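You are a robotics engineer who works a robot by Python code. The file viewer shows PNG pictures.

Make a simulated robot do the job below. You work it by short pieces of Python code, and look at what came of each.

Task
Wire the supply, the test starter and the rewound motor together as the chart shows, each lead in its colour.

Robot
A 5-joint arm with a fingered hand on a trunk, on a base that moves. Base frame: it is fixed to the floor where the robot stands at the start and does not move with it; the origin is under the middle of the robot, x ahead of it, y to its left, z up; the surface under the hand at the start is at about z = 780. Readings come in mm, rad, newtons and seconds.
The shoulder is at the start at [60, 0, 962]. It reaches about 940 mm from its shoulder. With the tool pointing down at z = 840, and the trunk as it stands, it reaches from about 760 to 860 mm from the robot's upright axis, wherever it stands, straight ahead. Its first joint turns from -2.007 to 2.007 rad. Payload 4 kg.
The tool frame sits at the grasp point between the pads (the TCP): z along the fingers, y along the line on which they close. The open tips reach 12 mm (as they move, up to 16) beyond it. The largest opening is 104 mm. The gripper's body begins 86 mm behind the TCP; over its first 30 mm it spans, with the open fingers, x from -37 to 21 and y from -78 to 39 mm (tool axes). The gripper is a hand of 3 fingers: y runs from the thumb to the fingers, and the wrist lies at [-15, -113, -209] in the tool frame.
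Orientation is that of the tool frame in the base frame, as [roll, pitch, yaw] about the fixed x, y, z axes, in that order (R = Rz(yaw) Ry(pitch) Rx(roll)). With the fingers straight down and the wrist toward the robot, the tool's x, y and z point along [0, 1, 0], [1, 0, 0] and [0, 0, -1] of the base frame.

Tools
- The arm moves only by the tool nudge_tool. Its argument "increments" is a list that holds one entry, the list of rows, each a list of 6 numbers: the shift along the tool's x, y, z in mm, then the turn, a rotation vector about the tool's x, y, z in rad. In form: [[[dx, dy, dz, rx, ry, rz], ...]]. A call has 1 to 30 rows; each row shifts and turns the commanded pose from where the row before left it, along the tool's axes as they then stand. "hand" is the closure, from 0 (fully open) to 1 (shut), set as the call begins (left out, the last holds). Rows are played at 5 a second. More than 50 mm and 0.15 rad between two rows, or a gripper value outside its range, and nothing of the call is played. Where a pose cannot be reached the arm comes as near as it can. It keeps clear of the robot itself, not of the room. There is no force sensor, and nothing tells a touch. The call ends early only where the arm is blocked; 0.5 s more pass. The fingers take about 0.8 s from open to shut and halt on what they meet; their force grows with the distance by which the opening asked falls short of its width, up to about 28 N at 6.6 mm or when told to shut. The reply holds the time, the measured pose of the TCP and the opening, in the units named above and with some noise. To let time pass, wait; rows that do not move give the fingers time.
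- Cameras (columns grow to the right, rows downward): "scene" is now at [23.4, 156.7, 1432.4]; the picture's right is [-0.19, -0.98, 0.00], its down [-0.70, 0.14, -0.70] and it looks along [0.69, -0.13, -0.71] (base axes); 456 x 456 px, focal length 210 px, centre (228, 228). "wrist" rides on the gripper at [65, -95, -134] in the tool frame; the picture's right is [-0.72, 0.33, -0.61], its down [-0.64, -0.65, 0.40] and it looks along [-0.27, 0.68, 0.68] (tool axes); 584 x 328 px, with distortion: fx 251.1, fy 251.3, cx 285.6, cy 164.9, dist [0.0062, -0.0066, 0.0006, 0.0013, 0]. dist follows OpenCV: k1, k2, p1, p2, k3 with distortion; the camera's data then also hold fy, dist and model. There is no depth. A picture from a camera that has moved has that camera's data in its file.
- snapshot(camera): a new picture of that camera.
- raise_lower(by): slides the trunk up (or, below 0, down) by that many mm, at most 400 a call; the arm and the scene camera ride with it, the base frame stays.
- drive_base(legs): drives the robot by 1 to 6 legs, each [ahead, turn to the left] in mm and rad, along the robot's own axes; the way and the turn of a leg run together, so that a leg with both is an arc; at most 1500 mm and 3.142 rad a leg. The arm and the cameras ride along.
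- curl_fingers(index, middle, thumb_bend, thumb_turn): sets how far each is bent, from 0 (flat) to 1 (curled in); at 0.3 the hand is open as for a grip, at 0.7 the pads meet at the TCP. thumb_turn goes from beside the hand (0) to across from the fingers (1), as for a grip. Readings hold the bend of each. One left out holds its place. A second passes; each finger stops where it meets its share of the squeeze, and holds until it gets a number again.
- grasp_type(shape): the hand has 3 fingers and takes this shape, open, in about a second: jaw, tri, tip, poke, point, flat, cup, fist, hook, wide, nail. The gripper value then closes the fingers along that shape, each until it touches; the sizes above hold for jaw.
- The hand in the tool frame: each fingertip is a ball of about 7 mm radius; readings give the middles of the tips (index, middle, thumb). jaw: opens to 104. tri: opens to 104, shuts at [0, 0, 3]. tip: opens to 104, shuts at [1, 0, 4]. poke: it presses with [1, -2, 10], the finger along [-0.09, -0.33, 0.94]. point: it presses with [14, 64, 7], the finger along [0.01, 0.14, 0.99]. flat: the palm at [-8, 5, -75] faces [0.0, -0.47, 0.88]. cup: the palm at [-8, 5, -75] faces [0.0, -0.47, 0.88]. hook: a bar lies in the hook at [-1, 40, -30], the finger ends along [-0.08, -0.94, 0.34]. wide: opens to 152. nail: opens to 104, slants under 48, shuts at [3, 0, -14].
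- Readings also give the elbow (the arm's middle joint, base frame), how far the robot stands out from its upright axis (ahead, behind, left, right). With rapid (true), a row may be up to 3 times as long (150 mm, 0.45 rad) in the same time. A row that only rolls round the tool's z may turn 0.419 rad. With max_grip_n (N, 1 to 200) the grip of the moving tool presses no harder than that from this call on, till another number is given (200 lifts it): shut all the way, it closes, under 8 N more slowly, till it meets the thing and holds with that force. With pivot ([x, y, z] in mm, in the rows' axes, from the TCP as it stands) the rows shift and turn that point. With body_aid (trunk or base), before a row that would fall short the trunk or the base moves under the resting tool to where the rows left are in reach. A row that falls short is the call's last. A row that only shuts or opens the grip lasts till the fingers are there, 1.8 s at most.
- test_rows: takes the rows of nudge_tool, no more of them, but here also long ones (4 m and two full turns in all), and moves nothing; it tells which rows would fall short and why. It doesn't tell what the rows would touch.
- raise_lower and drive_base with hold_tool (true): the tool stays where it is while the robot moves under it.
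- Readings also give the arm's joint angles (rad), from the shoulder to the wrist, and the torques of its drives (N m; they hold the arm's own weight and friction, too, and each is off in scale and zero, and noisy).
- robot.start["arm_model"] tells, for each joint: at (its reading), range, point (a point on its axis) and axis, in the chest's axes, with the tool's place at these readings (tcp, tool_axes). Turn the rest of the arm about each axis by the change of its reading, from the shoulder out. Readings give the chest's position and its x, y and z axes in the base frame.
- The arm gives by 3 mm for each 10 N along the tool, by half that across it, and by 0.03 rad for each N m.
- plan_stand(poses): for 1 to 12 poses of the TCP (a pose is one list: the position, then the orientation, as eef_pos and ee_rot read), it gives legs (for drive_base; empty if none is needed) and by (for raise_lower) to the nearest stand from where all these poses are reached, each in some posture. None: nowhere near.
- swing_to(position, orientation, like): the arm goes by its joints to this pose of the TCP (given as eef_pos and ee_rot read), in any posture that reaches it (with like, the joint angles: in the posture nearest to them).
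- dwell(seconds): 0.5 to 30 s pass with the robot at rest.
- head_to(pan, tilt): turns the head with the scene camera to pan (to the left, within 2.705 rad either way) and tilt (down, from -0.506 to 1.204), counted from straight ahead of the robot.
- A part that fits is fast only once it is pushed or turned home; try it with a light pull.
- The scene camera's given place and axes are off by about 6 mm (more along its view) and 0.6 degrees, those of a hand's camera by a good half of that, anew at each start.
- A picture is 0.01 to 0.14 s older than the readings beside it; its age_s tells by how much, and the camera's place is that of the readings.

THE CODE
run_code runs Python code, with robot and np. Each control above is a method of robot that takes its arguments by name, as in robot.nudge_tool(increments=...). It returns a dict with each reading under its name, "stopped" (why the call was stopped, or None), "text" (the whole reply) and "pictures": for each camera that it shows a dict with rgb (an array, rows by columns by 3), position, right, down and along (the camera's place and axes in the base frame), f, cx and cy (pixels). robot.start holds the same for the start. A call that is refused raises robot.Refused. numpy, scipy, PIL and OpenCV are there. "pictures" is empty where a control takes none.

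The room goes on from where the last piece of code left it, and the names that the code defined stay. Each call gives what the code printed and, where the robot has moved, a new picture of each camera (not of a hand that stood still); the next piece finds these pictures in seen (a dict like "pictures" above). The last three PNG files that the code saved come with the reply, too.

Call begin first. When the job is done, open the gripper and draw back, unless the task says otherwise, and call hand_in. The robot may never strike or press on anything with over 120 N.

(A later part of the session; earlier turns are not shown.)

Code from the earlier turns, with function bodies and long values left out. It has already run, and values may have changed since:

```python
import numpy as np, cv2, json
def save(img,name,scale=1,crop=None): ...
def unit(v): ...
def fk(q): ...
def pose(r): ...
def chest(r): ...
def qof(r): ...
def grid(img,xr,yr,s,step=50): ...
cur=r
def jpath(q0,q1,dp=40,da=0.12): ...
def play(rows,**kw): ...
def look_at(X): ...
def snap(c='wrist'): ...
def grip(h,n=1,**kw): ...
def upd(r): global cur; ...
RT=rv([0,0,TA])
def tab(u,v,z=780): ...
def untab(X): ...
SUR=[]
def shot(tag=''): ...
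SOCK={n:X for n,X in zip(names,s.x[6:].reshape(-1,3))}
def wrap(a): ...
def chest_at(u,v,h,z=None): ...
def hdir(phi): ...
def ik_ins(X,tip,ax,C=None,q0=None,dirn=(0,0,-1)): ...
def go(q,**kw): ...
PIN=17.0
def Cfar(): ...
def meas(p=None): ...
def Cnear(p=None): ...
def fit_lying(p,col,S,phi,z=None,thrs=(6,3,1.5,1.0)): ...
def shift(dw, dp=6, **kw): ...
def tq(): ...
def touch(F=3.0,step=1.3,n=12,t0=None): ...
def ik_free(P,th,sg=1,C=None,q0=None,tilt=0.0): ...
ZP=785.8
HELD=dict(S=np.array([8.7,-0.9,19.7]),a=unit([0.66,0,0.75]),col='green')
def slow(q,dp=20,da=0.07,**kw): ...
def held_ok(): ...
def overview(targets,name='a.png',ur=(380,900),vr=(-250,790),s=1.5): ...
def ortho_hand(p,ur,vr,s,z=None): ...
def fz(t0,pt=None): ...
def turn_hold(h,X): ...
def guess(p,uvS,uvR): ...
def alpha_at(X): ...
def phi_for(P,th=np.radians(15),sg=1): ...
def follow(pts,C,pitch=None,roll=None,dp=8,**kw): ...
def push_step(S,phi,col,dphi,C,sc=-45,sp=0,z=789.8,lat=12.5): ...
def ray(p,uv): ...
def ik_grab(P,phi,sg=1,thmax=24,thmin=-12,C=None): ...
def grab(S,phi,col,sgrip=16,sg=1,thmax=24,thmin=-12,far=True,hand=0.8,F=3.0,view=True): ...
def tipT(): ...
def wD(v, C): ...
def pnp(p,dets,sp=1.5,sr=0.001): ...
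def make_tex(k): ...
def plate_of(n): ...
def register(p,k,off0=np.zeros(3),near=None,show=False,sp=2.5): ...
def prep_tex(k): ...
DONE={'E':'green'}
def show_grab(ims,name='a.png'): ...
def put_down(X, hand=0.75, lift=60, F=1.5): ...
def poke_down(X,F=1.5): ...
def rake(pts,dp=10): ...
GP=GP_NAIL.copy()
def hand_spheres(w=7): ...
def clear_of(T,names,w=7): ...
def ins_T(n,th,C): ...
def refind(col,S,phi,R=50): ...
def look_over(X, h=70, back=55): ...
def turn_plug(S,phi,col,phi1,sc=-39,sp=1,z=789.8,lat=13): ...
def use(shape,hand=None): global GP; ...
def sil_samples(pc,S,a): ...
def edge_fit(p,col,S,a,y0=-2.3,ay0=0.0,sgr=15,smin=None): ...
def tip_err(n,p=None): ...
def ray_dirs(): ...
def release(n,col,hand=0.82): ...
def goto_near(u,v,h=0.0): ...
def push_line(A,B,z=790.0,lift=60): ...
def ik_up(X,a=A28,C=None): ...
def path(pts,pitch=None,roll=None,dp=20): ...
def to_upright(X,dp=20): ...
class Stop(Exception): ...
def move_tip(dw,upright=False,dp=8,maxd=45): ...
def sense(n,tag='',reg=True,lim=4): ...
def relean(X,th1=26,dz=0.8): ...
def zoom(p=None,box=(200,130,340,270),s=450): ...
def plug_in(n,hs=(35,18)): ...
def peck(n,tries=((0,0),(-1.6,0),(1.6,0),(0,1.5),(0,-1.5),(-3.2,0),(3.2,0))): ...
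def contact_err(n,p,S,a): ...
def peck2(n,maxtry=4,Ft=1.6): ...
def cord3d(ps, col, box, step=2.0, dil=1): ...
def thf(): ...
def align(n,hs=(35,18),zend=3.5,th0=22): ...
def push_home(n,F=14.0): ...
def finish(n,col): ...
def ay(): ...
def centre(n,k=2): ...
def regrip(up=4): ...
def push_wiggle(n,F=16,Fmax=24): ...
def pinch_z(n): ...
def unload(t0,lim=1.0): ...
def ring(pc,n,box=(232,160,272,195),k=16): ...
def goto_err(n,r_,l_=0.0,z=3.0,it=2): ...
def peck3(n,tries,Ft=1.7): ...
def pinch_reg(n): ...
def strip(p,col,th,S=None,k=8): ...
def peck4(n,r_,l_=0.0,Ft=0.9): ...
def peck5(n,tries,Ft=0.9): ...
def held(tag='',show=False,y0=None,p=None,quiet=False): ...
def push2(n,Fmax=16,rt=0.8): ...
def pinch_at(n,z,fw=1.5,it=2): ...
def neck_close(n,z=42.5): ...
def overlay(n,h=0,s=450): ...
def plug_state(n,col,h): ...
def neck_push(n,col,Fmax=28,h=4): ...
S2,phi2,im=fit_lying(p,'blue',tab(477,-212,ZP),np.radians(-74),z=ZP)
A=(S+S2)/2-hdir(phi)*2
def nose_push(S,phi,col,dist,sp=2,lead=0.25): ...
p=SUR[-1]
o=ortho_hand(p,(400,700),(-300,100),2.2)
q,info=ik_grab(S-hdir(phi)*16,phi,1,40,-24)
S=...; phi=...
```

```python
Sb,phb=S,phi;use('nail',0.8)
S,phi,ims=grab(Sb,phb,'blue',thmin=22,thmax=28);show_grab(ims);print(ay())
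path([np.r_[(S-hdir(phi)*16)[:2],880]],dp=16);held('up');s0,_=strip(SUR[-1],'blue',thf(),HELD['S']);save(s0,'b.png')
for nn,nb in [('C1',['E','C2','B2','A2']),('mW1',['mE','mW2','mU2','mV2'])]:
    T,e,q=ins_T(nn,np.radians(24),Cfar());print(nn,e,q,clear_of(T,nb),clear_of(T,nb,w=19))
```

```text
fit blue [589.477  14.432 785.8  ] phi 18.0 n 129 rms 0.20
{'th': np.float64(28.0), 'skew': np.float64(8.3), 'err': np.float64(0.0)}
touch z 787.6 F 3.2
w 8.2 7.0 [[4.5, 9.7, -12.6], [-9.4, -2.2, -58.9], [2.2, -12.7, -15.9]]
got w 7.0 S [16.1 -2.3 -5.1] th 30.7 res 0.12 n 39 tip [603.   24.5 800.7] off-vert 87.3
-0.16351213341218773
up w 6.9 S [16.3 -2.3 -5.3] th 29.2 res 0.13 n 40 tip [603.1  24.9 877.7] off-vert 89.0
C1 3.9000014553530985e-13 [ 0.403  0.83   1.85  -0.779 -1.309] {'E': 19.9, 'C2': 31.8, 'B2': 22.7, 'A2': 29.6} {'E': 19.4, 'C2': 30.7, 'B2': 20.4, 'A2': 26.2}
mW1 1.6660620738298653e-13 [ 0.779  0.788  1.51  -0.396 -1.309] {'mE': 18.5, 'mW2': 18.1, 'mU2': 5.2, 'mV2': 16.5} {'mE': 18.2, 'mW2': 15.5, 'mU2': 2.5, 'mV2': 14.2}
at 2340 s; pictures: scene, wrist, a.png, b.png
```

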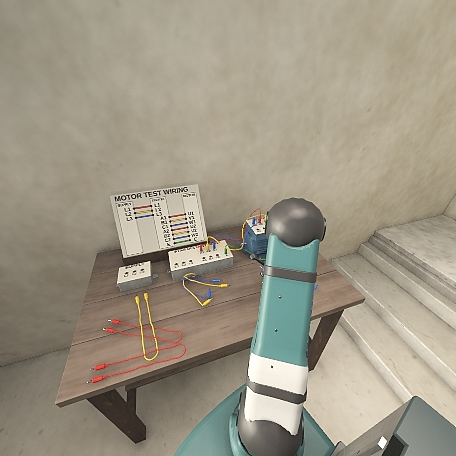

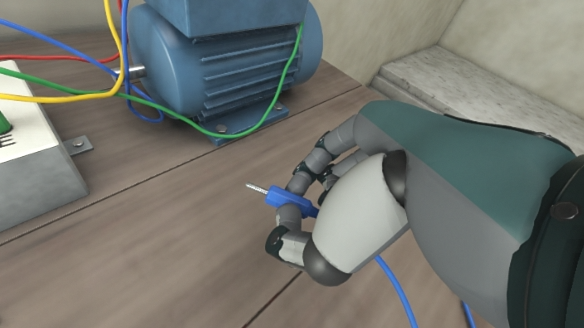

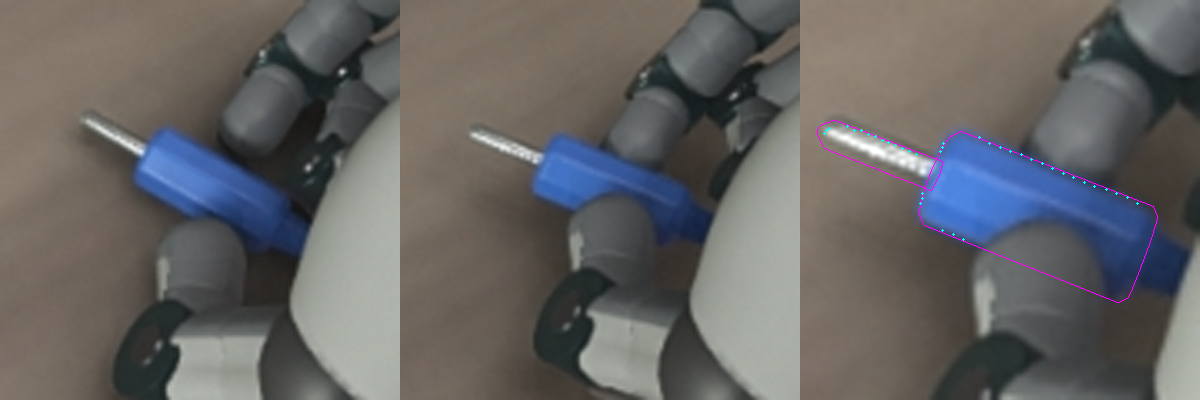

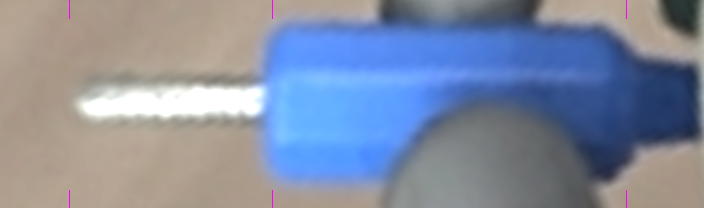

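```python
for nn,nb in [('mW1',['mE','mW2','mU2','mV2']),('mV1',['mW1','mW2','mU2','mV2']),('mU1',['mV1','mW2','mU2']),('C1',['E','C2','B2','A2']),('B1',['C1','C2','B2','A2']),('A1',['B1','B2','A2'])]:
    out=[]
    for vb in (-200,-100,0,100,200,300,400,500):
        C=chest_at(50,vb,0.0);T,e,q=ins_T(nn,np.radians(24),C);c=clear_of(T,nb,w=13);k=min(c,key=c.get);out.append('%d:%s%.0f%s'%(vb,k,c[k],'!' if e>1 else ''))
    print(nn,' '.join(out))
```

```text
mW1 -200:mE5 -100:mE9 0:mE12 100:mU213 200:mU27 300:mU22 400:mU2-2 500:mU2-5
mV1 -200:mW14 -100:mW18 0:mW111 100:mW114 200:mW29 300:mW24 400:mW2-1 500:mW2-4
mU1 -200:mV12 -100:mV16 0:mV110 100:mV114 200:mV116 300:mW217 400:mW213 500:mW210
C1 -200:E-1 -100:E3 0:E7 100:E12 200:E17 300:B221 400:B216 500:B210
B1 -200:C1-8 -100:C1-4 0:C10 100:C14 200:C19 300:C112 400:C115 500:A212
A1 -200:B1-9 -100:B1-5 0:B1-1 100:B13 200:B17 300:B111 400:B114 500:B116
at 2340 s; pictures: none, as the robot has not moved
```

```python
X0=tab(560,0,1000);path([X0],dp=18);turn_hold(-1.1,X0)
path([tab(540,-40,1150)],dp=20);path([tab(545,-30,1300),tab(560,20,1375)],pitch=0.55,dp=18)
path([tab(570,150,1375)],dp=14);upd(robot.dwell(seconds=2));held('hang');look_at(tab(560,80,950));print(ay())
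save(snap('scene')['rgb'],'a.png',2)
```

```text
hang w 6.2 S [18.7 -2.3 -7.8] th 16.9 res 0.28 n 50 tip [ 592.3  176.8 1384.7] off-vert 112.0
-0.05431976796759495
at 2380 s; pictures: scene, wrist, a.png
```

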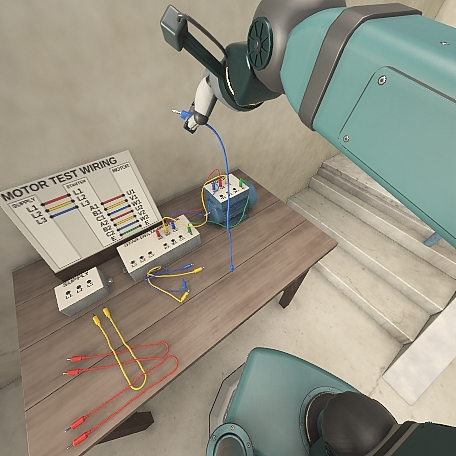

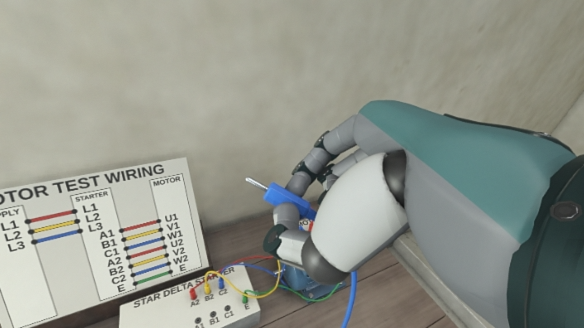

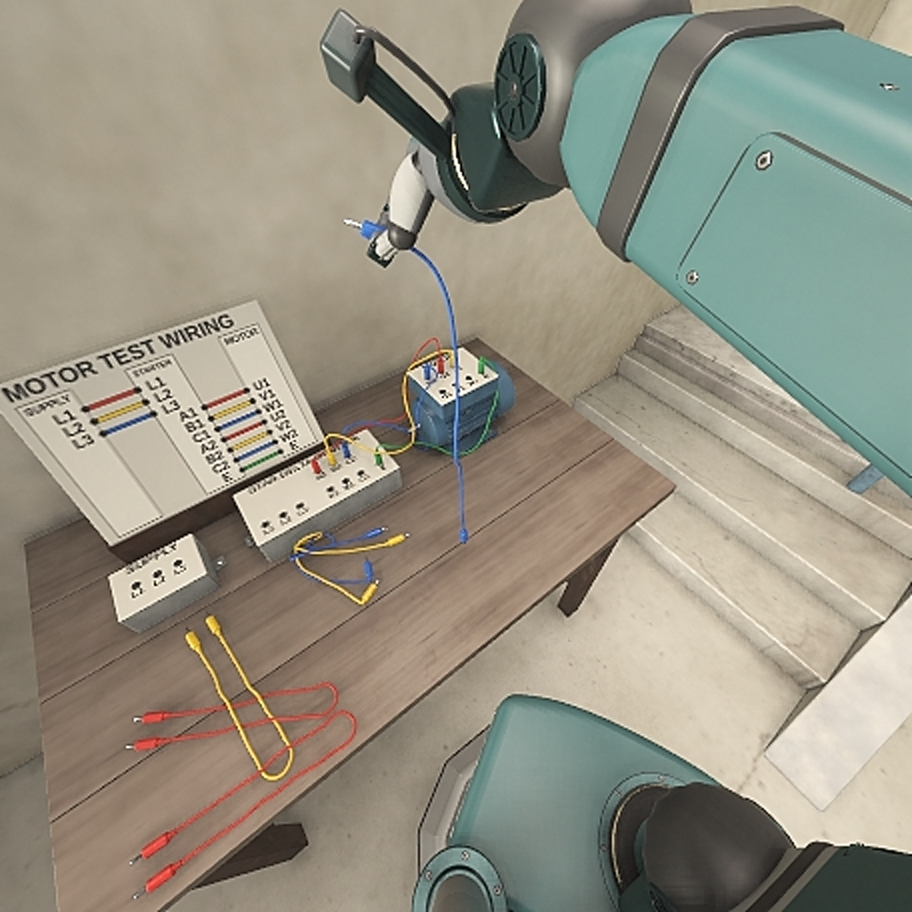

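```python
path([tab(580,175,1315),tab(578,150,1285),tab(570,90,1245),tab(560,10,1190),tab(580,-70,1110)],pitch=0.65,dp=12);look_at(tab(640,0,880));a=snap('scene')
n='mW1';held('l')
T,e,q=ins_T(n,np.radians(24),Cfar());print(e,q,clear_of(T,['mE','mW2','mU2','mV2'],w=13))
to_upright(SOCK[n]+RT@[-90,10,100]);held('u1')
to_upright(SOCK[n]+[0,0,60],dp=12);HELD['off']=np.zeros(3);held('u2');print(ay())
e=sense(n);s0,_=strip(SUR[-1],'blue',thf(),HELD['S']);save(s0,'b.png');save(np.hstack([a['rgb'],snap('scene')['rgb']]),'a.png',1.6)
```

```text
l w 6.2 S [18.7 -2.3 -7.6] th 17.6 res 0.21 n 50 tip [ 609.   -53.4 1117.3] off-vert 107.7
2.1636534177370795e-13 [-0.726  0.777  1.53  -0.406 -1.309] {'mE': 17.0, 'mW2': 18.5, 'mU2': 8.5, 'mV2': 18.9}
u1 w 6.5 S [18.6 -2.3 -9.1] th 14.0 res 0.09 n 51 tip [ 675.   -97.1 1056.9] off-vert 3.5
u2 w 6.7 S [17.4 -2.3 -6.4] th 24.2 res 0.05 n 51 tip [ 768.8 -111.9 1015. ] off-vert 10.1
-0.13743670446256537
 w 6.7 S [17.4 -2.3 -6.3] th 24.5 res 0.05 n 51 tip [ 768.9 -112.  1014.9] off-vert 10.3
   err [ 2.445 -5.288 58.701] cc 0.96 n 10832 off [ 0.291  0.362 -0.924]
at 2403 s; pictures: scene, wrist, b.png, a.png
```

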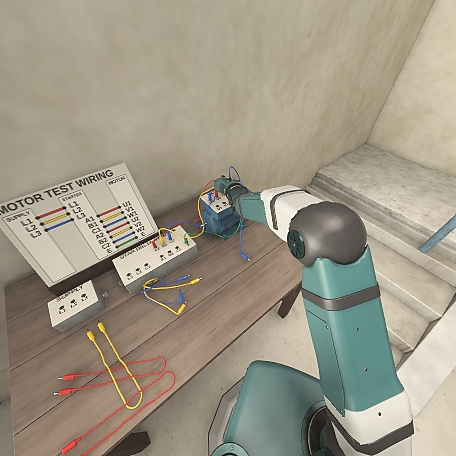

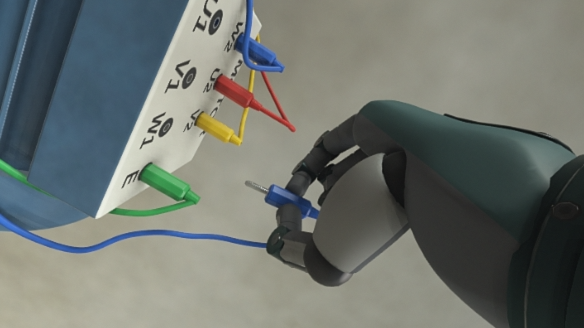

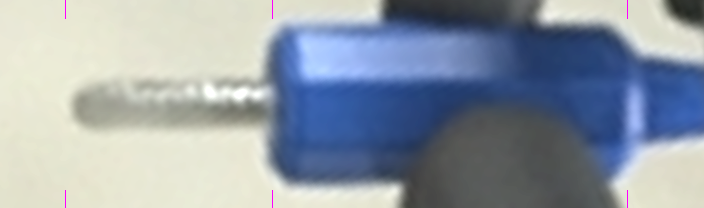

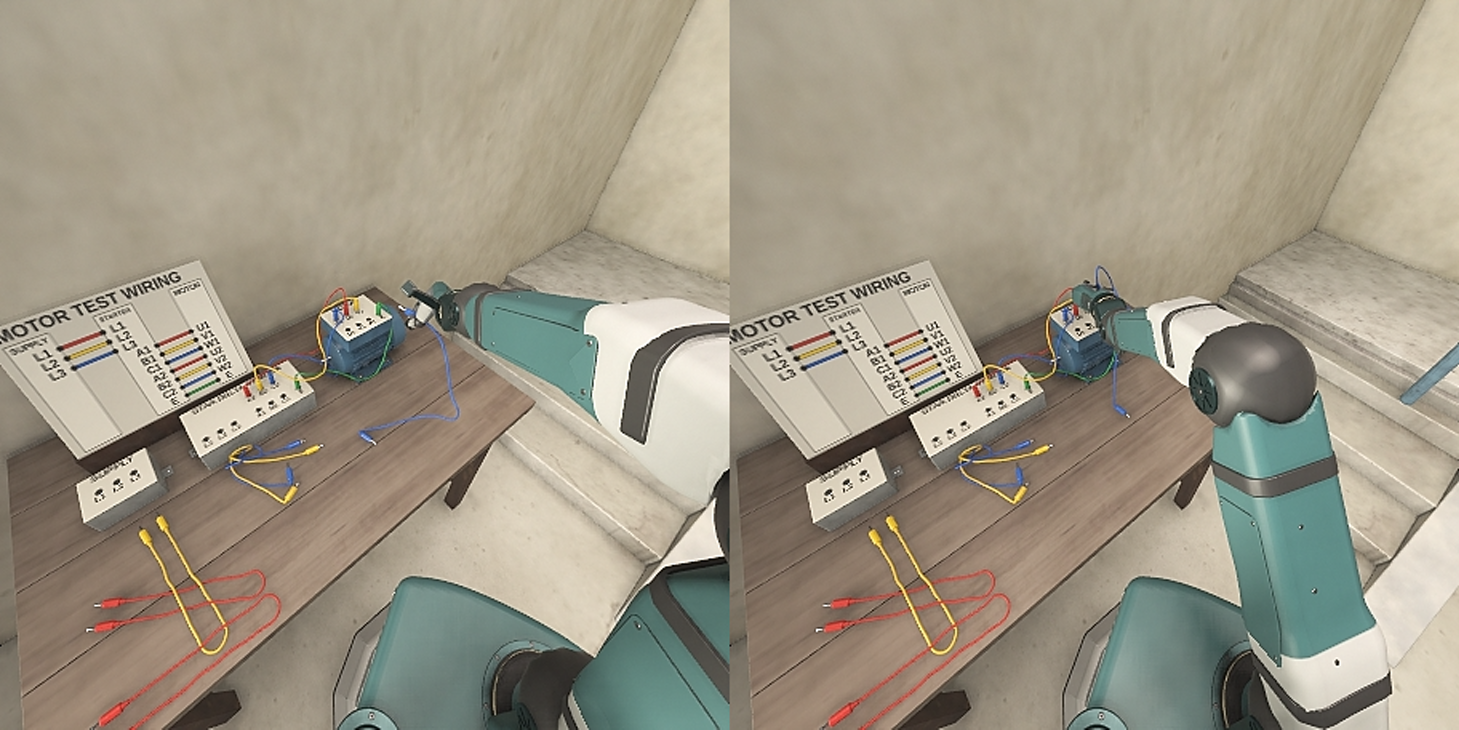

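```python
move_tip(np.array([0,0,50])-e,True);e=sense(n,'50',lim=8)
move_tip(np.array([0,0,28])-e,True);e=sense(n,'28')
move_tip(np.array([0,0,11])+ray_dirs()[0]*2-e,True);e=sense(n,'11');print(ay());s0,_=strip(SUR[-1],'blue',thf(),HELD['S']);save(s0,'b.png')
st,ims=peck5(n,[2.0,4.0,0.2]);save(np.hstack(ims),'a.png')
```

```text
50 w 5.5 S [17.8 -2.3 -6.3] th 22.8 res 0.12 n 51 tip [ 765.9 -105.6 1005.8] off-vert 1.7
   err [-0.797  0.554 50.177] cc 0.96 n 11968 off [-0.158 -1.117 -0.3  ]
28 w 5.6 S [18.8 -2.3 -8.3] th 14.7 res 0.19 n 52 tip [ 764.3 -102.7  983.3] off-vert 8.5
   fit jumped 4.687507481730152
Traceback (most recent call last):
  File "code199", line 3, in <module>
    move_tip(np.array([0,0,28])-e,True);e=sense(n,'28')
                                          ~~~~~^^^^^^^^
  File "code104", line 18, in sense
    print('   fit jumped',np.linalg.norm(tipT()-t_old));HELD.update(S=S0,a=a0);raise Stop('fit jump')
                                                                               ^^^^^^^^^^^^^^^^^^^^^^
Stop: fit jump
at 2407 s; pictures: scene, wrist
```

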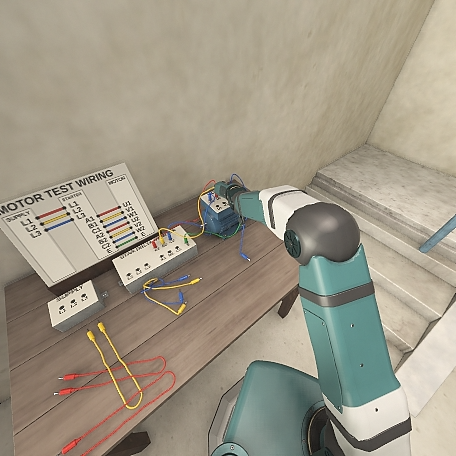

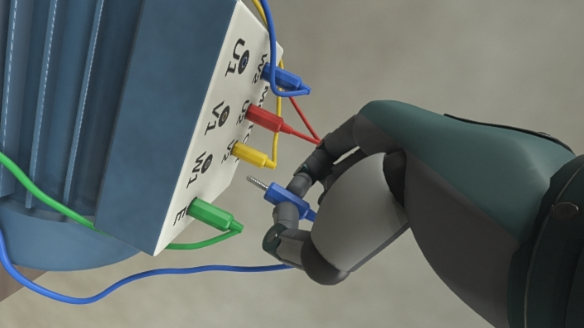

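```python
e=sense(n,'28',lim=8)
def tilt_to(th,dw=np.zeros(3)):
    a=np.array([np.cos(np.radians(th)),0,np.sin(np.radians(th))]);q0=qof(cur);C=chest(cur);F=C@fk(q0);X=(F@np.r_[tipT(),1])[:3]+dw
    q,e=ik_ins(X,tipT(),a,C=C,q0=q0)
    if e>1.5 or np.abs(q-q0).max()>0.35: raise Stop('tilt')
    play(jpath(q0,q,dp=8,da=0.04))
tilt_to(18,np.array([0,0,12])+ray_dirs()[0]*2-e);e=sense(n,'12',lim=8)
move_tip(np.array([0,0,7])+ray_dirs()[0]*2-e);e=sense(n,'7',lim=8);print(ay());s0,_=strip(SUR[-1],'blue',thf(),HELD['S']);save(s0,'b.png')
```

```text
28 w 5.6 S [18.8 -2.3 -8.5] th 13.9 res 0.13 n 52 tip [ 764.1 -102.3  983.4] off-vert 9.2
   err [-2.255  4.923 27.138] cc 0.95 n 8350 off [ 0.094  0.345 -1.14 ]
12 w 5.6 S [18.5 -2.3 -8.1] th 15.5 res 0.04 n 51 tip [ 769.  -109.2  967.2] off-vert 2.5
   err [ 2.769 -2.018 11.827] cc 0.92 n 3934 off [0.04  0.413 0.344]
7 w 5.6 S [18.4 -2.3 -8. ] th 15.7 res 0.09 n 51 tip [ 769.5 -107.7  963.7] off-vert 2.3
   err [ 2.665 -0.461  7.705] cc 0.91 n 3770 off [ 0.395  1.195 -0.723]
0.0409392051789891
at 2410 s; pictures: scene, wrist, b.png
```

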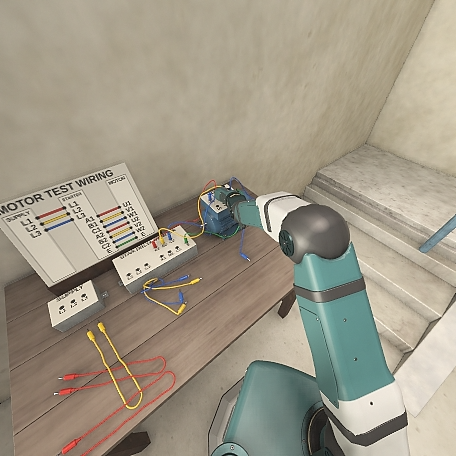

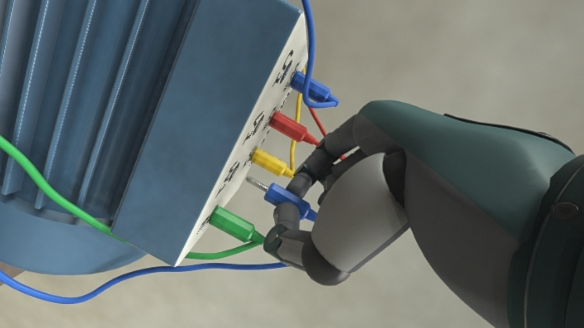

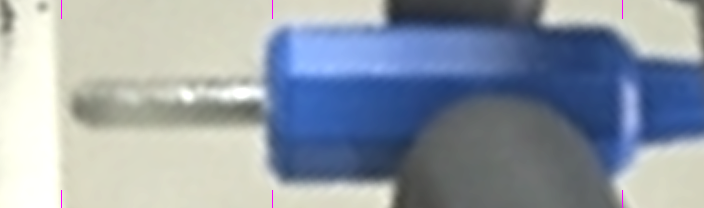

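```python
st,ims=peck5(n,[0.8,2.7,-1.1]);save(np.hstack(ims),'a.png')
```

```text
0.8 blk 1.6/0.1 0.1/-0.3 -1.1/-0.1 -1.3/0.3 -1.4/0.8 -1.6/1.7 | kin ray 0.2 lat 0.2 img ray 3.5 lat -2.4 z -1.1 dS [-1.3 -0.   3.3] 5.7 ay -0.10
re w 6.0 S [18.4 -2.3 -7.8] th 17.8 res 0.06 n 51 tip [ 767.2 -108.5  964.6] off-vert 0.4
   err [ 0.407 -1.742  8.155] cc 0.92 n 3517 off [-0.947  0.338 -0.792]
2.7 blk 0.6/-0.2 0.4/-0.2 0.2/-0.1 -1.9/0.6 -1.4/1.9 | kin ray 3.1 lat 0.9 img ray 2.5 lat 0.6 z -0.9 dS [-0.3  0.  -0.9] 5.9 ay -0.04
re w 5.4 S [18.3 -2.3 -8.2] th 15.2 res 0.10 n 51 tip [ 769.4 -107.7  963.3] off-vert 2.7
   err [ 2.62  -0.474  8.561] cc 0.91 n 2952 off [-0.25   0.4    1.212]
-1.1 blk 2.8/-0.1 0.3/-0.3 -0.1/-0.1 0.1/0.4 -0.8/1.6 | kin ray -1.0 lat -0.9 img ray 0.0 lat -0.7 z -1.8 dS [-0.5 -0.   0.5] 6.0 ay -0.03
re w 5.9 S [17.8 -2.3 -7.7] th 18.1 res 0.16 n 50 tip [ 767.2 -107.4  963.5] off-vert 0.4
   err [ 0.53  -0.98   7.715] cc 0.92 n 3470 off [-0.363 -0.312 -0.06 ]
grip changed
at 2440 s; pictures: scene, wrist, a.png
```

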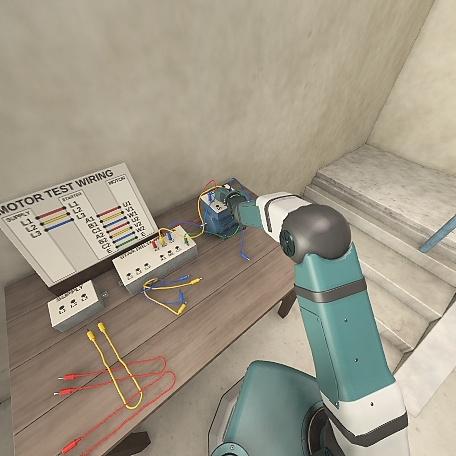

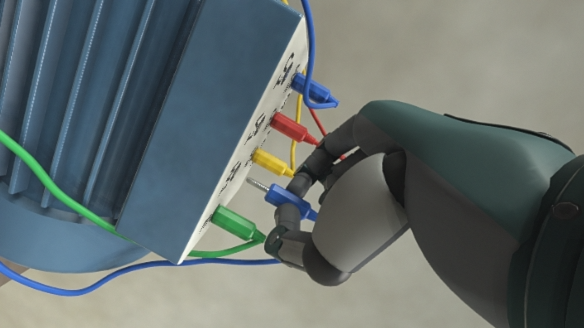

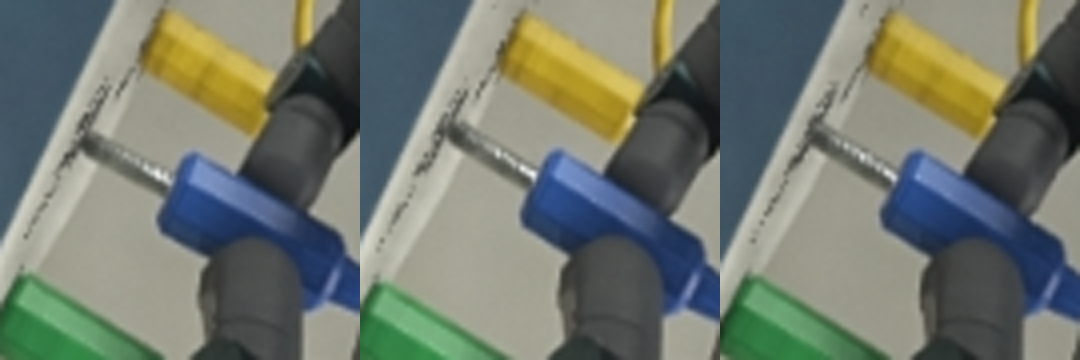

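```python
def look_err(n,lim=5):
    upd(robot.dwell(seconds=0.5));p=shot('le');r1=edge_fit(p,HELD['col'],HELD['S'],HELD['a']);dS=r1[0]+PIN*r1[1]-tipT()
    if r1[4]>25 and np.linalg.norm(dS)<lim: HELD.update(S=r1[0],a=r1[1])
    elif np.linalg.norm(dS)>=lim: raise Stop('fit jump')
    g=register(p,plate_of(n),near=SOCK[n],off0=HELD['off']);T=meas(p);T[:3,3]+=HELD['off'];ek=(T@np.r_[tipT(),1])[:3]-SOCK[n]
    if g is None or g['cc']<0.8: return ek,p
    ei=(g['T']@np.r_[tipT(),1])[:3]-SOCK[n];d,l=ray_dirs()
    if np.linalg.norm(ei-ek)>4: return ek,p
    return ei+d*((ek-ei)@d)*0.5,p
def peck6(n,tries,Ft=0.9):
    ims=[]
    for tr in tries:
        r_,l_=tr if isinstance(tr,tuple) else (tr,0.0)
        d,l=ray_dirs();tgt=d*r_+l*l_
        e,p=look_err(n);move_tip(tgt+[0,0,6.5]-e)
        for z_ in (4.0,2.2,1.2):
            e,p=look_err(n);c=(tgt-e)*0.7;c[2]=min(z_-e[2],-0.4);move_tip(c)
        e0,p=look_err(n);t0=tq();upd(robot.dwell(seconds=0.5));t0=(t0+tq())/2;HELD['t0']=t0;dz=0;log=[];state='none';zp=e0[2]
        zo=e0[2]-np.mean([tip_err(n)[2] for k in range(2)])
        for k in range(22):
            c=(tgt-e0)*(0.6 if k==0 and e0[2]>0.5 else 0);c[2]=-0.7
            move_tip(c);dz+=0.7;f_=fz(t0,tipT());e=tip_err(n);z=(e[2]+zo+zp)/2;zp=e[2]+zo;log.append('%.1f/%.1f'%(zp,f_))
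            if z<-4.6 and f_<4.5: state='in';break
            if f_>Ft and z>-2.3 or f_>3.6: state='blk';break
        upd(robot.dwell(seconds=0.5));p=shot('pk');r1=edge_fit(p,HELD['col'],HELD['S'],HELD['a']);S1,a1=r1[:2];dS=S1+PIN*a1-tipT()
        g=register(p,plate_of(n),near=SOCK[n],off0=HELD['off']);T=g['T'] if g is not None else meas(p);er=(T@np.r_[S1+PIN*a1,1])[:3]-SOCK[n]
        print(tr,state,'pre %.1f %.1f %.1f |'%(e0@d,e0@l,e0[2]),' '.join(log[-7:]),'| kin %.1f %.1f'%(e@d,e@l),'img %.1f %.1f z %.1f'%(er@d,er@l,er[2]),'dS',dS.round(1),cur['width'],'ay %.2f th %.0f'%(ay(),thf()))
        ims.append(zoom(p,(225,150,315,230),360));HELD['dz']=dz
        if state!='blk' or not held_ok(): return state,ims
        if er[2]<-3.0: return 'maybe',ims
        move_tip(np.array([0,0,dz+5]))
    return 'blk',ims
st,ims=peck6(n,[4.3,1.3,-1.8,6.3]);save(np.hstack(ims),'a.png');print(st)
```

```text
4.3 blk pre 4.1 0.1 1.7 | 1.0/-0.1 -0.6/-0.4 -0.5/-0.1 -1.6/0.4 -1.8/1.6 | kin 4.2 -0.5 img 1.4 1.9 z -0.9 dS [ 0.8  0.  -3.7] 6.0 ay 0.03 th 18
1.3 in pre 1.5 -0.6 0.7 | -3.6/0.1 -3.7/-0.2 -4.0/0.9 -4.5/1.9 -3.8/2.3 -5.2/2.9 -5.1/4.3 | kin 1.4 0.4 img 2.1 -0.0 z -5.4 dS [-1.2 -0.   0.4] 6.3 ay -0.07 th 15
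in
at 2461 s; pictures: scene, wrist, a.png
```

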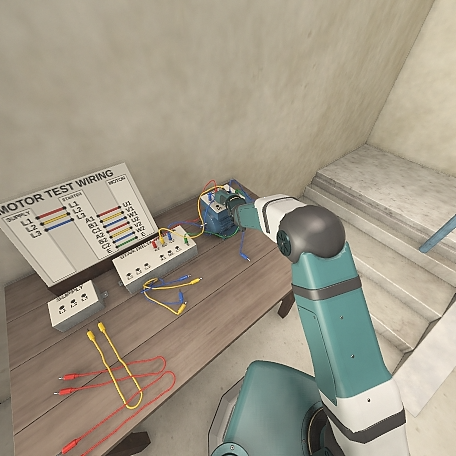

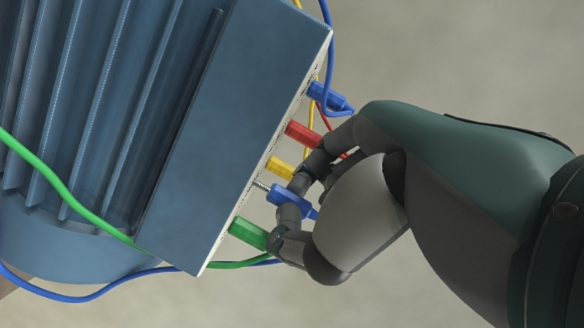

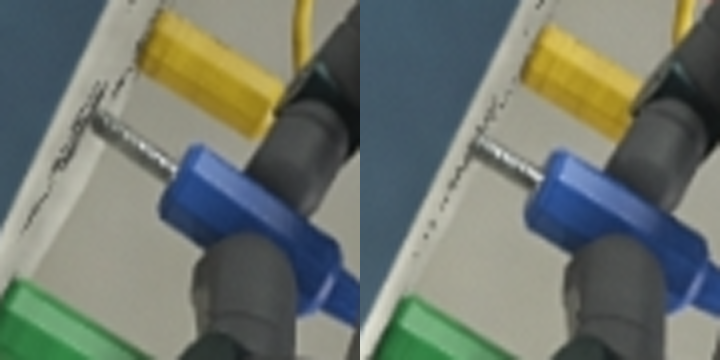

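```python
def push3(n,Fmax=19,rt=0.3):
    t0=HELD['t0'];log=[];d,l=ray_dirs();f_=0;Pp=HELD['S']-15*HELD['a']
    def errs():
        T=meas();T[:3,3]+=HELD['off'];return (T@np.r_[Pp,1])[:3]-SOCK[n],((T@np.r_[tipT(),1])[:3]-SOCK[n])[2]
    e,z=errs();z0=z;snap_=False
    for k in range(28):
        c=(d*rt-e)*0.45;c[2]=0;c=c*min(1,1.2/max(np.linalg.norm(c),1e-6));c[2]=-1.3
        move_tip(c);fp,zp=f_,z;f_=fz(t0,tipT());e,z=errs();log.append('%.1f/%.1f'%(z,f_))
        if fp>8 and z<-15.5 and z<zp-1.8 and f_<fp: snap_=True
        if (f_>13 and z<-16.8 and (snap_ or z<-18)) or f_>Fmax or z<-22 or not cur['width']>1.5: break
    print('push',' '.join(log),'ray %.1f lat %.1f'%(e@d,e@l),'snap',snap_);log=[];zp=z
    for k in range(14):
        move_tip(np.array([0,0,2.0 if f_>3 else 1.0]));f_=fz(t0,tipT());z=tip_err(n)[2];log.append('%.1f/%.1f'%(z,f_))
        if f_<(-1.8 if snap_ else 0.8): break
    print('back',' '.join(log))
    if snap_: move_tip(np.array([0,0,-1.2]))
    return snap_
def seat(n,col):
    snap_=push3(n)
    if not held_ok(): print('lost grip');return False
    grip(0.83,4);pinch_at(n,42.5,fw=3.3);upd(robot.dwell(seconds=0.5))
    lat,top,l,pc=plug_state(n,col,0 if snap_ else 4);print('top',top,'lat',lat)
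    save(np.hstack([overlay(n),zoom()]),'a.png');return snap_,top
print(seat(n,'blue'))
```

```text
push -6.1/4.4 -9.9/3.5 -10.7/4.3 -11.1/5.7 -12.2/6.5 -12.6/7.3 -12.6/9.2 -13.1/10.8 -13.9/12.0 -16.9/8.9 -17.8/9.1 -18.0/10.2 -18.4/11.3 -18.5/12.5 -18.8/13.4 ray 0.5 lat -0.5 snap True
back -18.8/13.0 -18.3/10.7 -19.0/8.9 -18.4/5.2 -16.7/2.5 -16.5/0.5 -16.4/-1.1 -16.6/-1.4 -16.4/-3.2
  pinch [ 0.1 -1.3 19.1]
  pinch [ 2.5 -2.  42.4]
top 30.0 lat 0.0
(True, np.float64(30.0))
at 2477 s; pictures: scene, wrist, a.png
```

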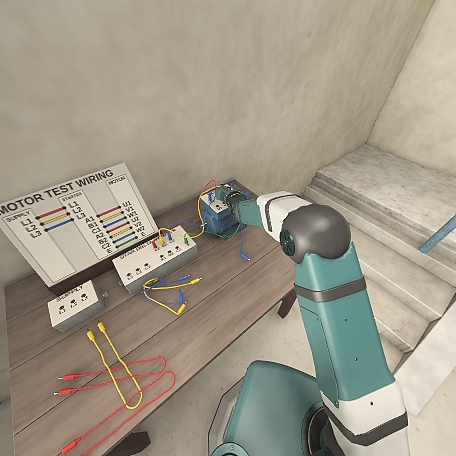

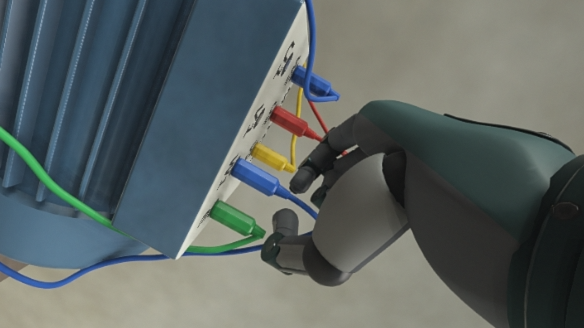

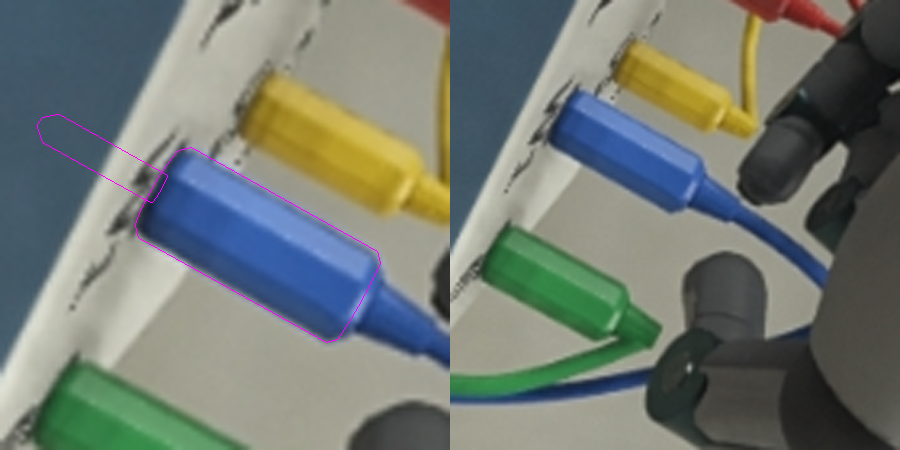

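```python
def leave(n,col):
    DONE[n]=col;T=pose(cur);w=T[:3,2].copy();w[2]=0;w=unit(w)
    shift(-w*25+[0,0,8],dp=8);shift(-w*40+[0,0,60],dp=15);return shot('chk2')
b=leave(n,'blue')
path([tab(620,-40,1080)])
acc=overview([(tab(600,-60,790),340,1.25,0.3)],ur=(400,800),vr=(-380,300),s=1.8)
```

```text
at 2486 s; pictures: scene, wrist, a.png
```

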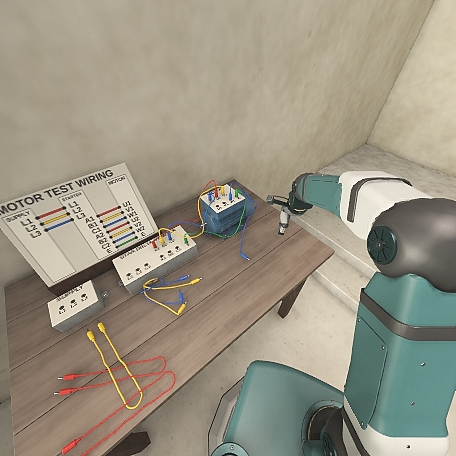

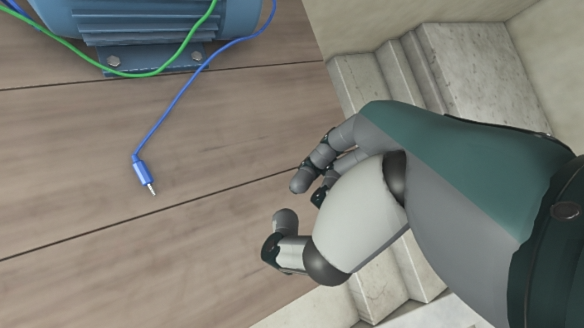

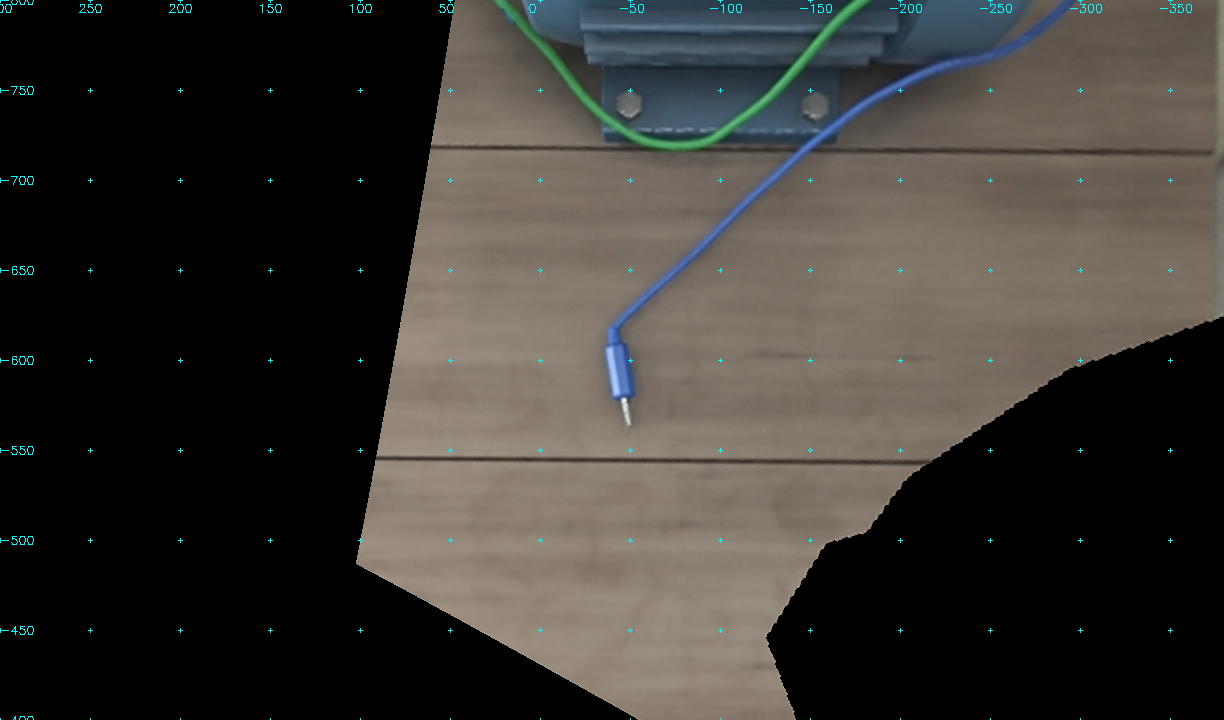

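```python
p=SUR[-1];S,phi,im=fit_lying(p,'blue',tab(580,-46,ZP),np.radians(-171),z=ZP)
use('poke')
S,phi,im=turn_plug(S,phi,'blue',np.radians(118))
tg=phi_for(S-hdir(phi)*39+hdir(0.85)*23,np.radians(24));print(np.degrees(tg))
S,phi,im=turn_plug(S,phi,'blue',tg)
p=SUR[-1];o=ortho_hand(p,(500,760),(-200,120),2.2);save(grid(o,(500,760),(-200,120),2.2,20),'a.png')
print(ik_grab(S-hdir(phi)*16,phi,1,40,-24))
```

```text
fit blue [579.173 -46.698 785.8  ] phi -170.4 n 87 rms 0.28
plug blue [610.043 -17.536 785.8  ] phi 129.2 len 33.7 wid 12.7
fit blue [599.822  -4.965 785.8  ] phi 129.0 n 123 rms 0.23
37.91411928777202
plug blue [657.637   5.008 785.8  ] phi 121.6 len 33.9 wid 13.0
fit blue [649.215  18.636 785.8  ] phi 121.4 n 148 rms 0.21
(array([-0.808,  0.795,  1.808, -0.215, -0.637]), {'th': np.float64(-24.0), 'skew': np.float64(-20.0), 'err': np.float64(0.0)})
at 2507 s; pictures: scene, wrist, a.png
```

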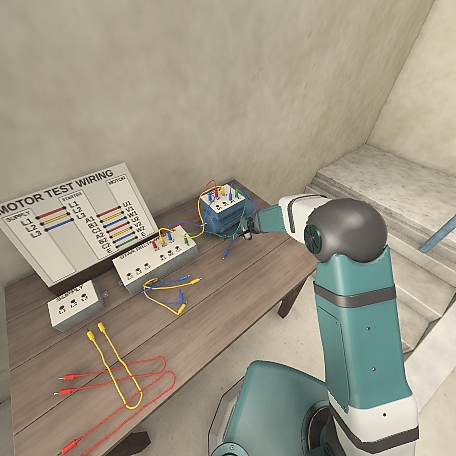

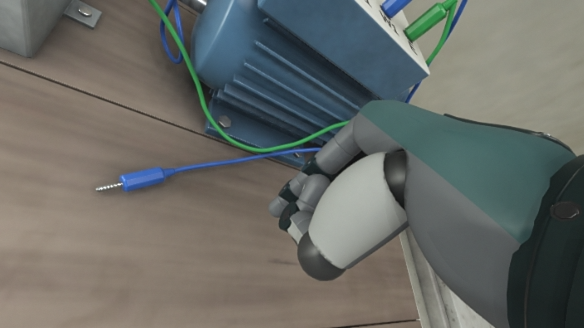

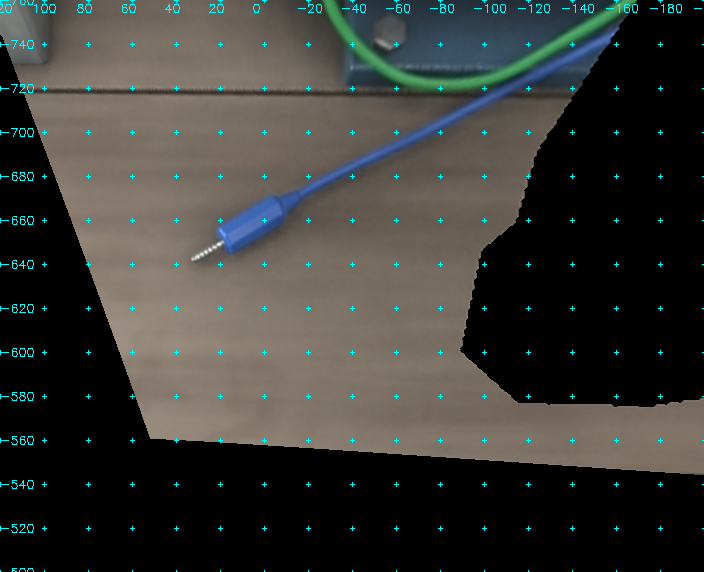

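```python
def hook(A,pts,pt=0.45):
    d=hdir(alpha_at(A))
    path([np.r_[A[:2],870]-d*50],pitch=pt,roll=0.0);path([np.r_[A[:2],812]-d*8],pitch=pt,dp=12);C=Cnear()
    follow([np.r_[A[:2],804]],C,dp=8);t0=tq();follow([np.r_[A[:2],792]],Cnear(),dp=6);touch(1.5,t0=t0,n=7);shift([0,0,0.8])
    rake(pts,dp=8);b=unit(np.r_[(pts[-1]-([A]+list(pts))[-2])[:2],0]);shift(-b*6);shift([0,0,45],dp=12)
hook(tab(695,-32),[tab(650,-34),tab(590,-34)])
look_over(tab(620,0),h=90,back=55)
S,phi,im=refind('blue',tab(635,15,ZP),np.radians(50),R=70)
p=SUR[-1];o=ortho_hand(p,(500,760),(-200,120),2.2);save(grid(o,(500,760),(-200,120),2.2,20),'a.png')
print(ik_grab(S-hdir(phi)*16,phi,1,40,-24))
```

```text
touch z 785.1 F 2.0
plug blue [565.112   0.99  785.8  ] phi 130.8 len 31.7 wid 10.9
fit blue [550.278  12.874 785.8  ] phi 139.8 n 138 rms 0.21
(array([-0.751,  0.656,  2.136, -0.403, -0.637]), {'th': np.float64(-24.0), 'skew': np.float64(-41.6), 'err': np.float64(0.0)})
at 2523 s; pictures: scene, wrist, a.png
```

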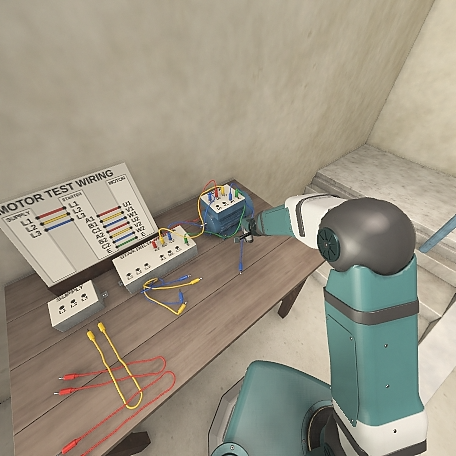

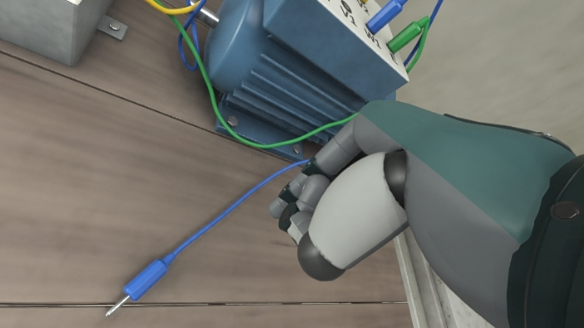

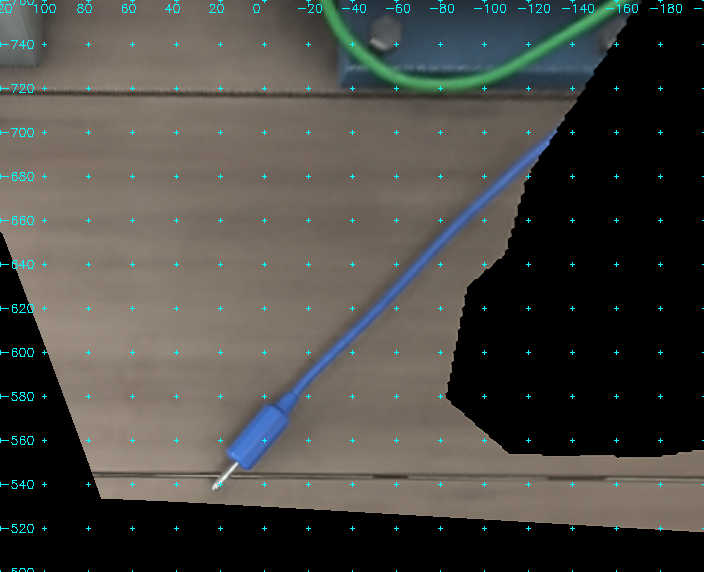

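```python
def twist(S,phi,col,th0=-40,th1=26,hand=0.76,sgrip=15,dH=np.zeros(3)):
    use('nail',hand);P=S-hdir(phi)*sgrip;ik=lambda P,t,C=None,q0=None:ik_free(P,np.radians(t),C=C,q0=q0)
    hd=lambda q:(lambda y:np.arctan2(y[1],y[0])+np.pi/2)(untab((Cfar()@fk(q))[:3,1]))
    q=ik(P,th0);print('skew',np.degrees(wrap(hd(q)-phi)),q)
    go(ik(P+[0,0,100],th0));go(ik(P+[0,0,45]-hdir(phi)*25,th0));S,phi,im=fit_lying(shot('tw'),col,S,phi,z=ZP);P=S-hdir(phi)*sgrip
    go(ik(P+[0,0,26],th0,Cnear()));t0=tq();slow(ik(np.r_[P[:2],793],th0,Cnear()),dp=12)
    if fz(t0)<2: touch(2,t0=t0)
    ims=[zoom(None,(205,135,345,275),350)];grip(1.0,8,max_grip_n=5);shift([0,0,1.5]);ims.append(zoom(None,(205,135,345,275),350));print('w',cur['width'])
    C=chest(cur);q0=qof(cur);P0=(C@fk(q0)@np.r_[GP,1])[:3];h0=hd(q0);H=P0-hdir(phi)*(39-sgrip);rows=[];N=int(np.ceil(abs(th1-th0)/4))
    for i in range(1,N+1):
        t=th0+(th1-th0)*i/N;ph=phi+wrap(hd(ik(P0,t,C,q0))-h0);X=H+hdir(ph)*(39-sgrip)+dH*i/N
        q=ik(X,t,C,q0);rows+=jpath(q0,q,dp=8,da=0.05);q0=q
    play(rows);ims.append(zoom(None,(205,135,345,275),350));print('w',cur['width'],'z',(meas()@np.r_[GP,1])[2])
    grip(0.78,4,max_grip_n=200);shift([0,0,42],dp=12);shift(-hdir(ph)*35,dp=12)
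    S,phi,im=refind(col,np.r_[X[:2],ZP]+hdir(ph)*sgrip,ph);ims.append(cv2.resize(im,(350,350)));save(np.hstack(ims),'b.png')
    return S,phi
S,phi=twist(S,phi,'blue',dH=RT@[10,-10,0])
print(ik_grab(S-hdir(phi)*16,phi,1,40,-24))
```

```text
skew -29.140628633843132 [-0.757  0.742  2.191 -0.704 -0.949]
fit blue [553.579  12.265 785.8  ] phi 139.1 n 120 rms 0.20
touch z 787.7 F 2.0
w 7.9
w 5.7 z 787.8343075733194
plug blue [608.728 -46.355 785.8  ] phi -18.1 len 14.5 wid 7.6
fit blue [615.727 -53.744 785.8  ] phi -33.4 n 37 rms 0.47
(array([-0.686,  0.783,  1.914, -0.308, -0.637]), {'th': np.float64(-24.0), 'skew': np.float64(52.1), 'err': np.float64(0.0)})
at 2550 s; pictures: scene, wrist, b.png
```

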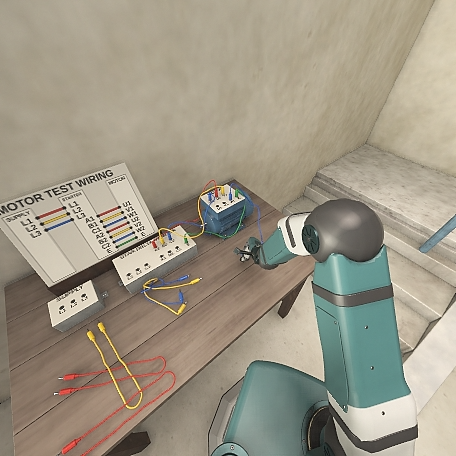

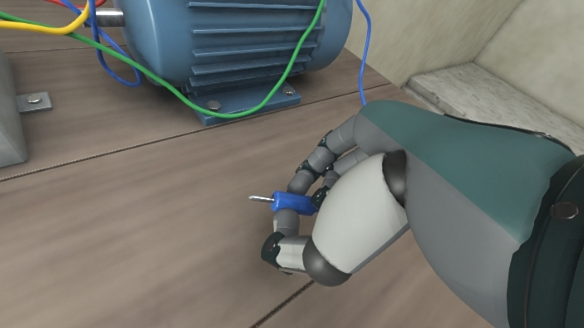

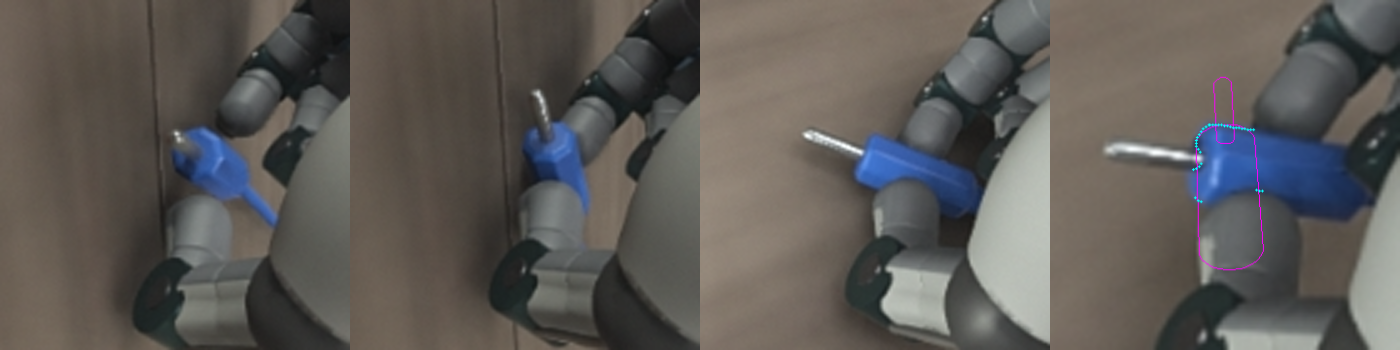

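```python
print(cur['width'],cur['fingertips'])
shift([0,0,-34],dp=8);t0=tq();touch(1.5,t0=t0,n=7);a=zoom()
grip(0.6,5);b=zoom();T=meas();P=(T@np.r_[GP,1])[:3];ph=phi_for(P,np.radians(26))
shift([0,0,45],dp=12);shift(-hdir(ph)*35,dp=12);grip(0.8,3)
S,phi,im=refind('blue',np.r_[P[:2],ZP]+hdir(ph)*15,ph+0.3)
save(np.hstack([a,b,cv2.resize(im,(450,450))]),'b.png');print(ik_grab(S-hdir(phi)*16,phi,1,40,-24))
p=SUR[-1];o=ortho_hand(p,(500,760),(-200,120),2.2);save(grid(o,(500,760),(-200,120),2.2,20),'a.png')
```

```text
14.0 [[2.8, 12.1, -14.0], [-8.0, -3.6, -48.2], [2.0, -17.2, -15.8]]
touch z 789.0 F 2.3
plug blue [593.531 -29.802 785.8  ] phi 138.3 len 34.5 wid 12.6
fit blue [581.277 -19.064 785.8  ] phi 138.7 n 123 rms 0.19
(array([-0.704,  0.761,  1.967, -0.34 , -0.637]), {'th': np.float64(-24.0), 'skew': np.float64(-43.2), 'err': np.float64(0.0)})
at 2561 s; pictures: scene, wrist, b.png, a.png
```

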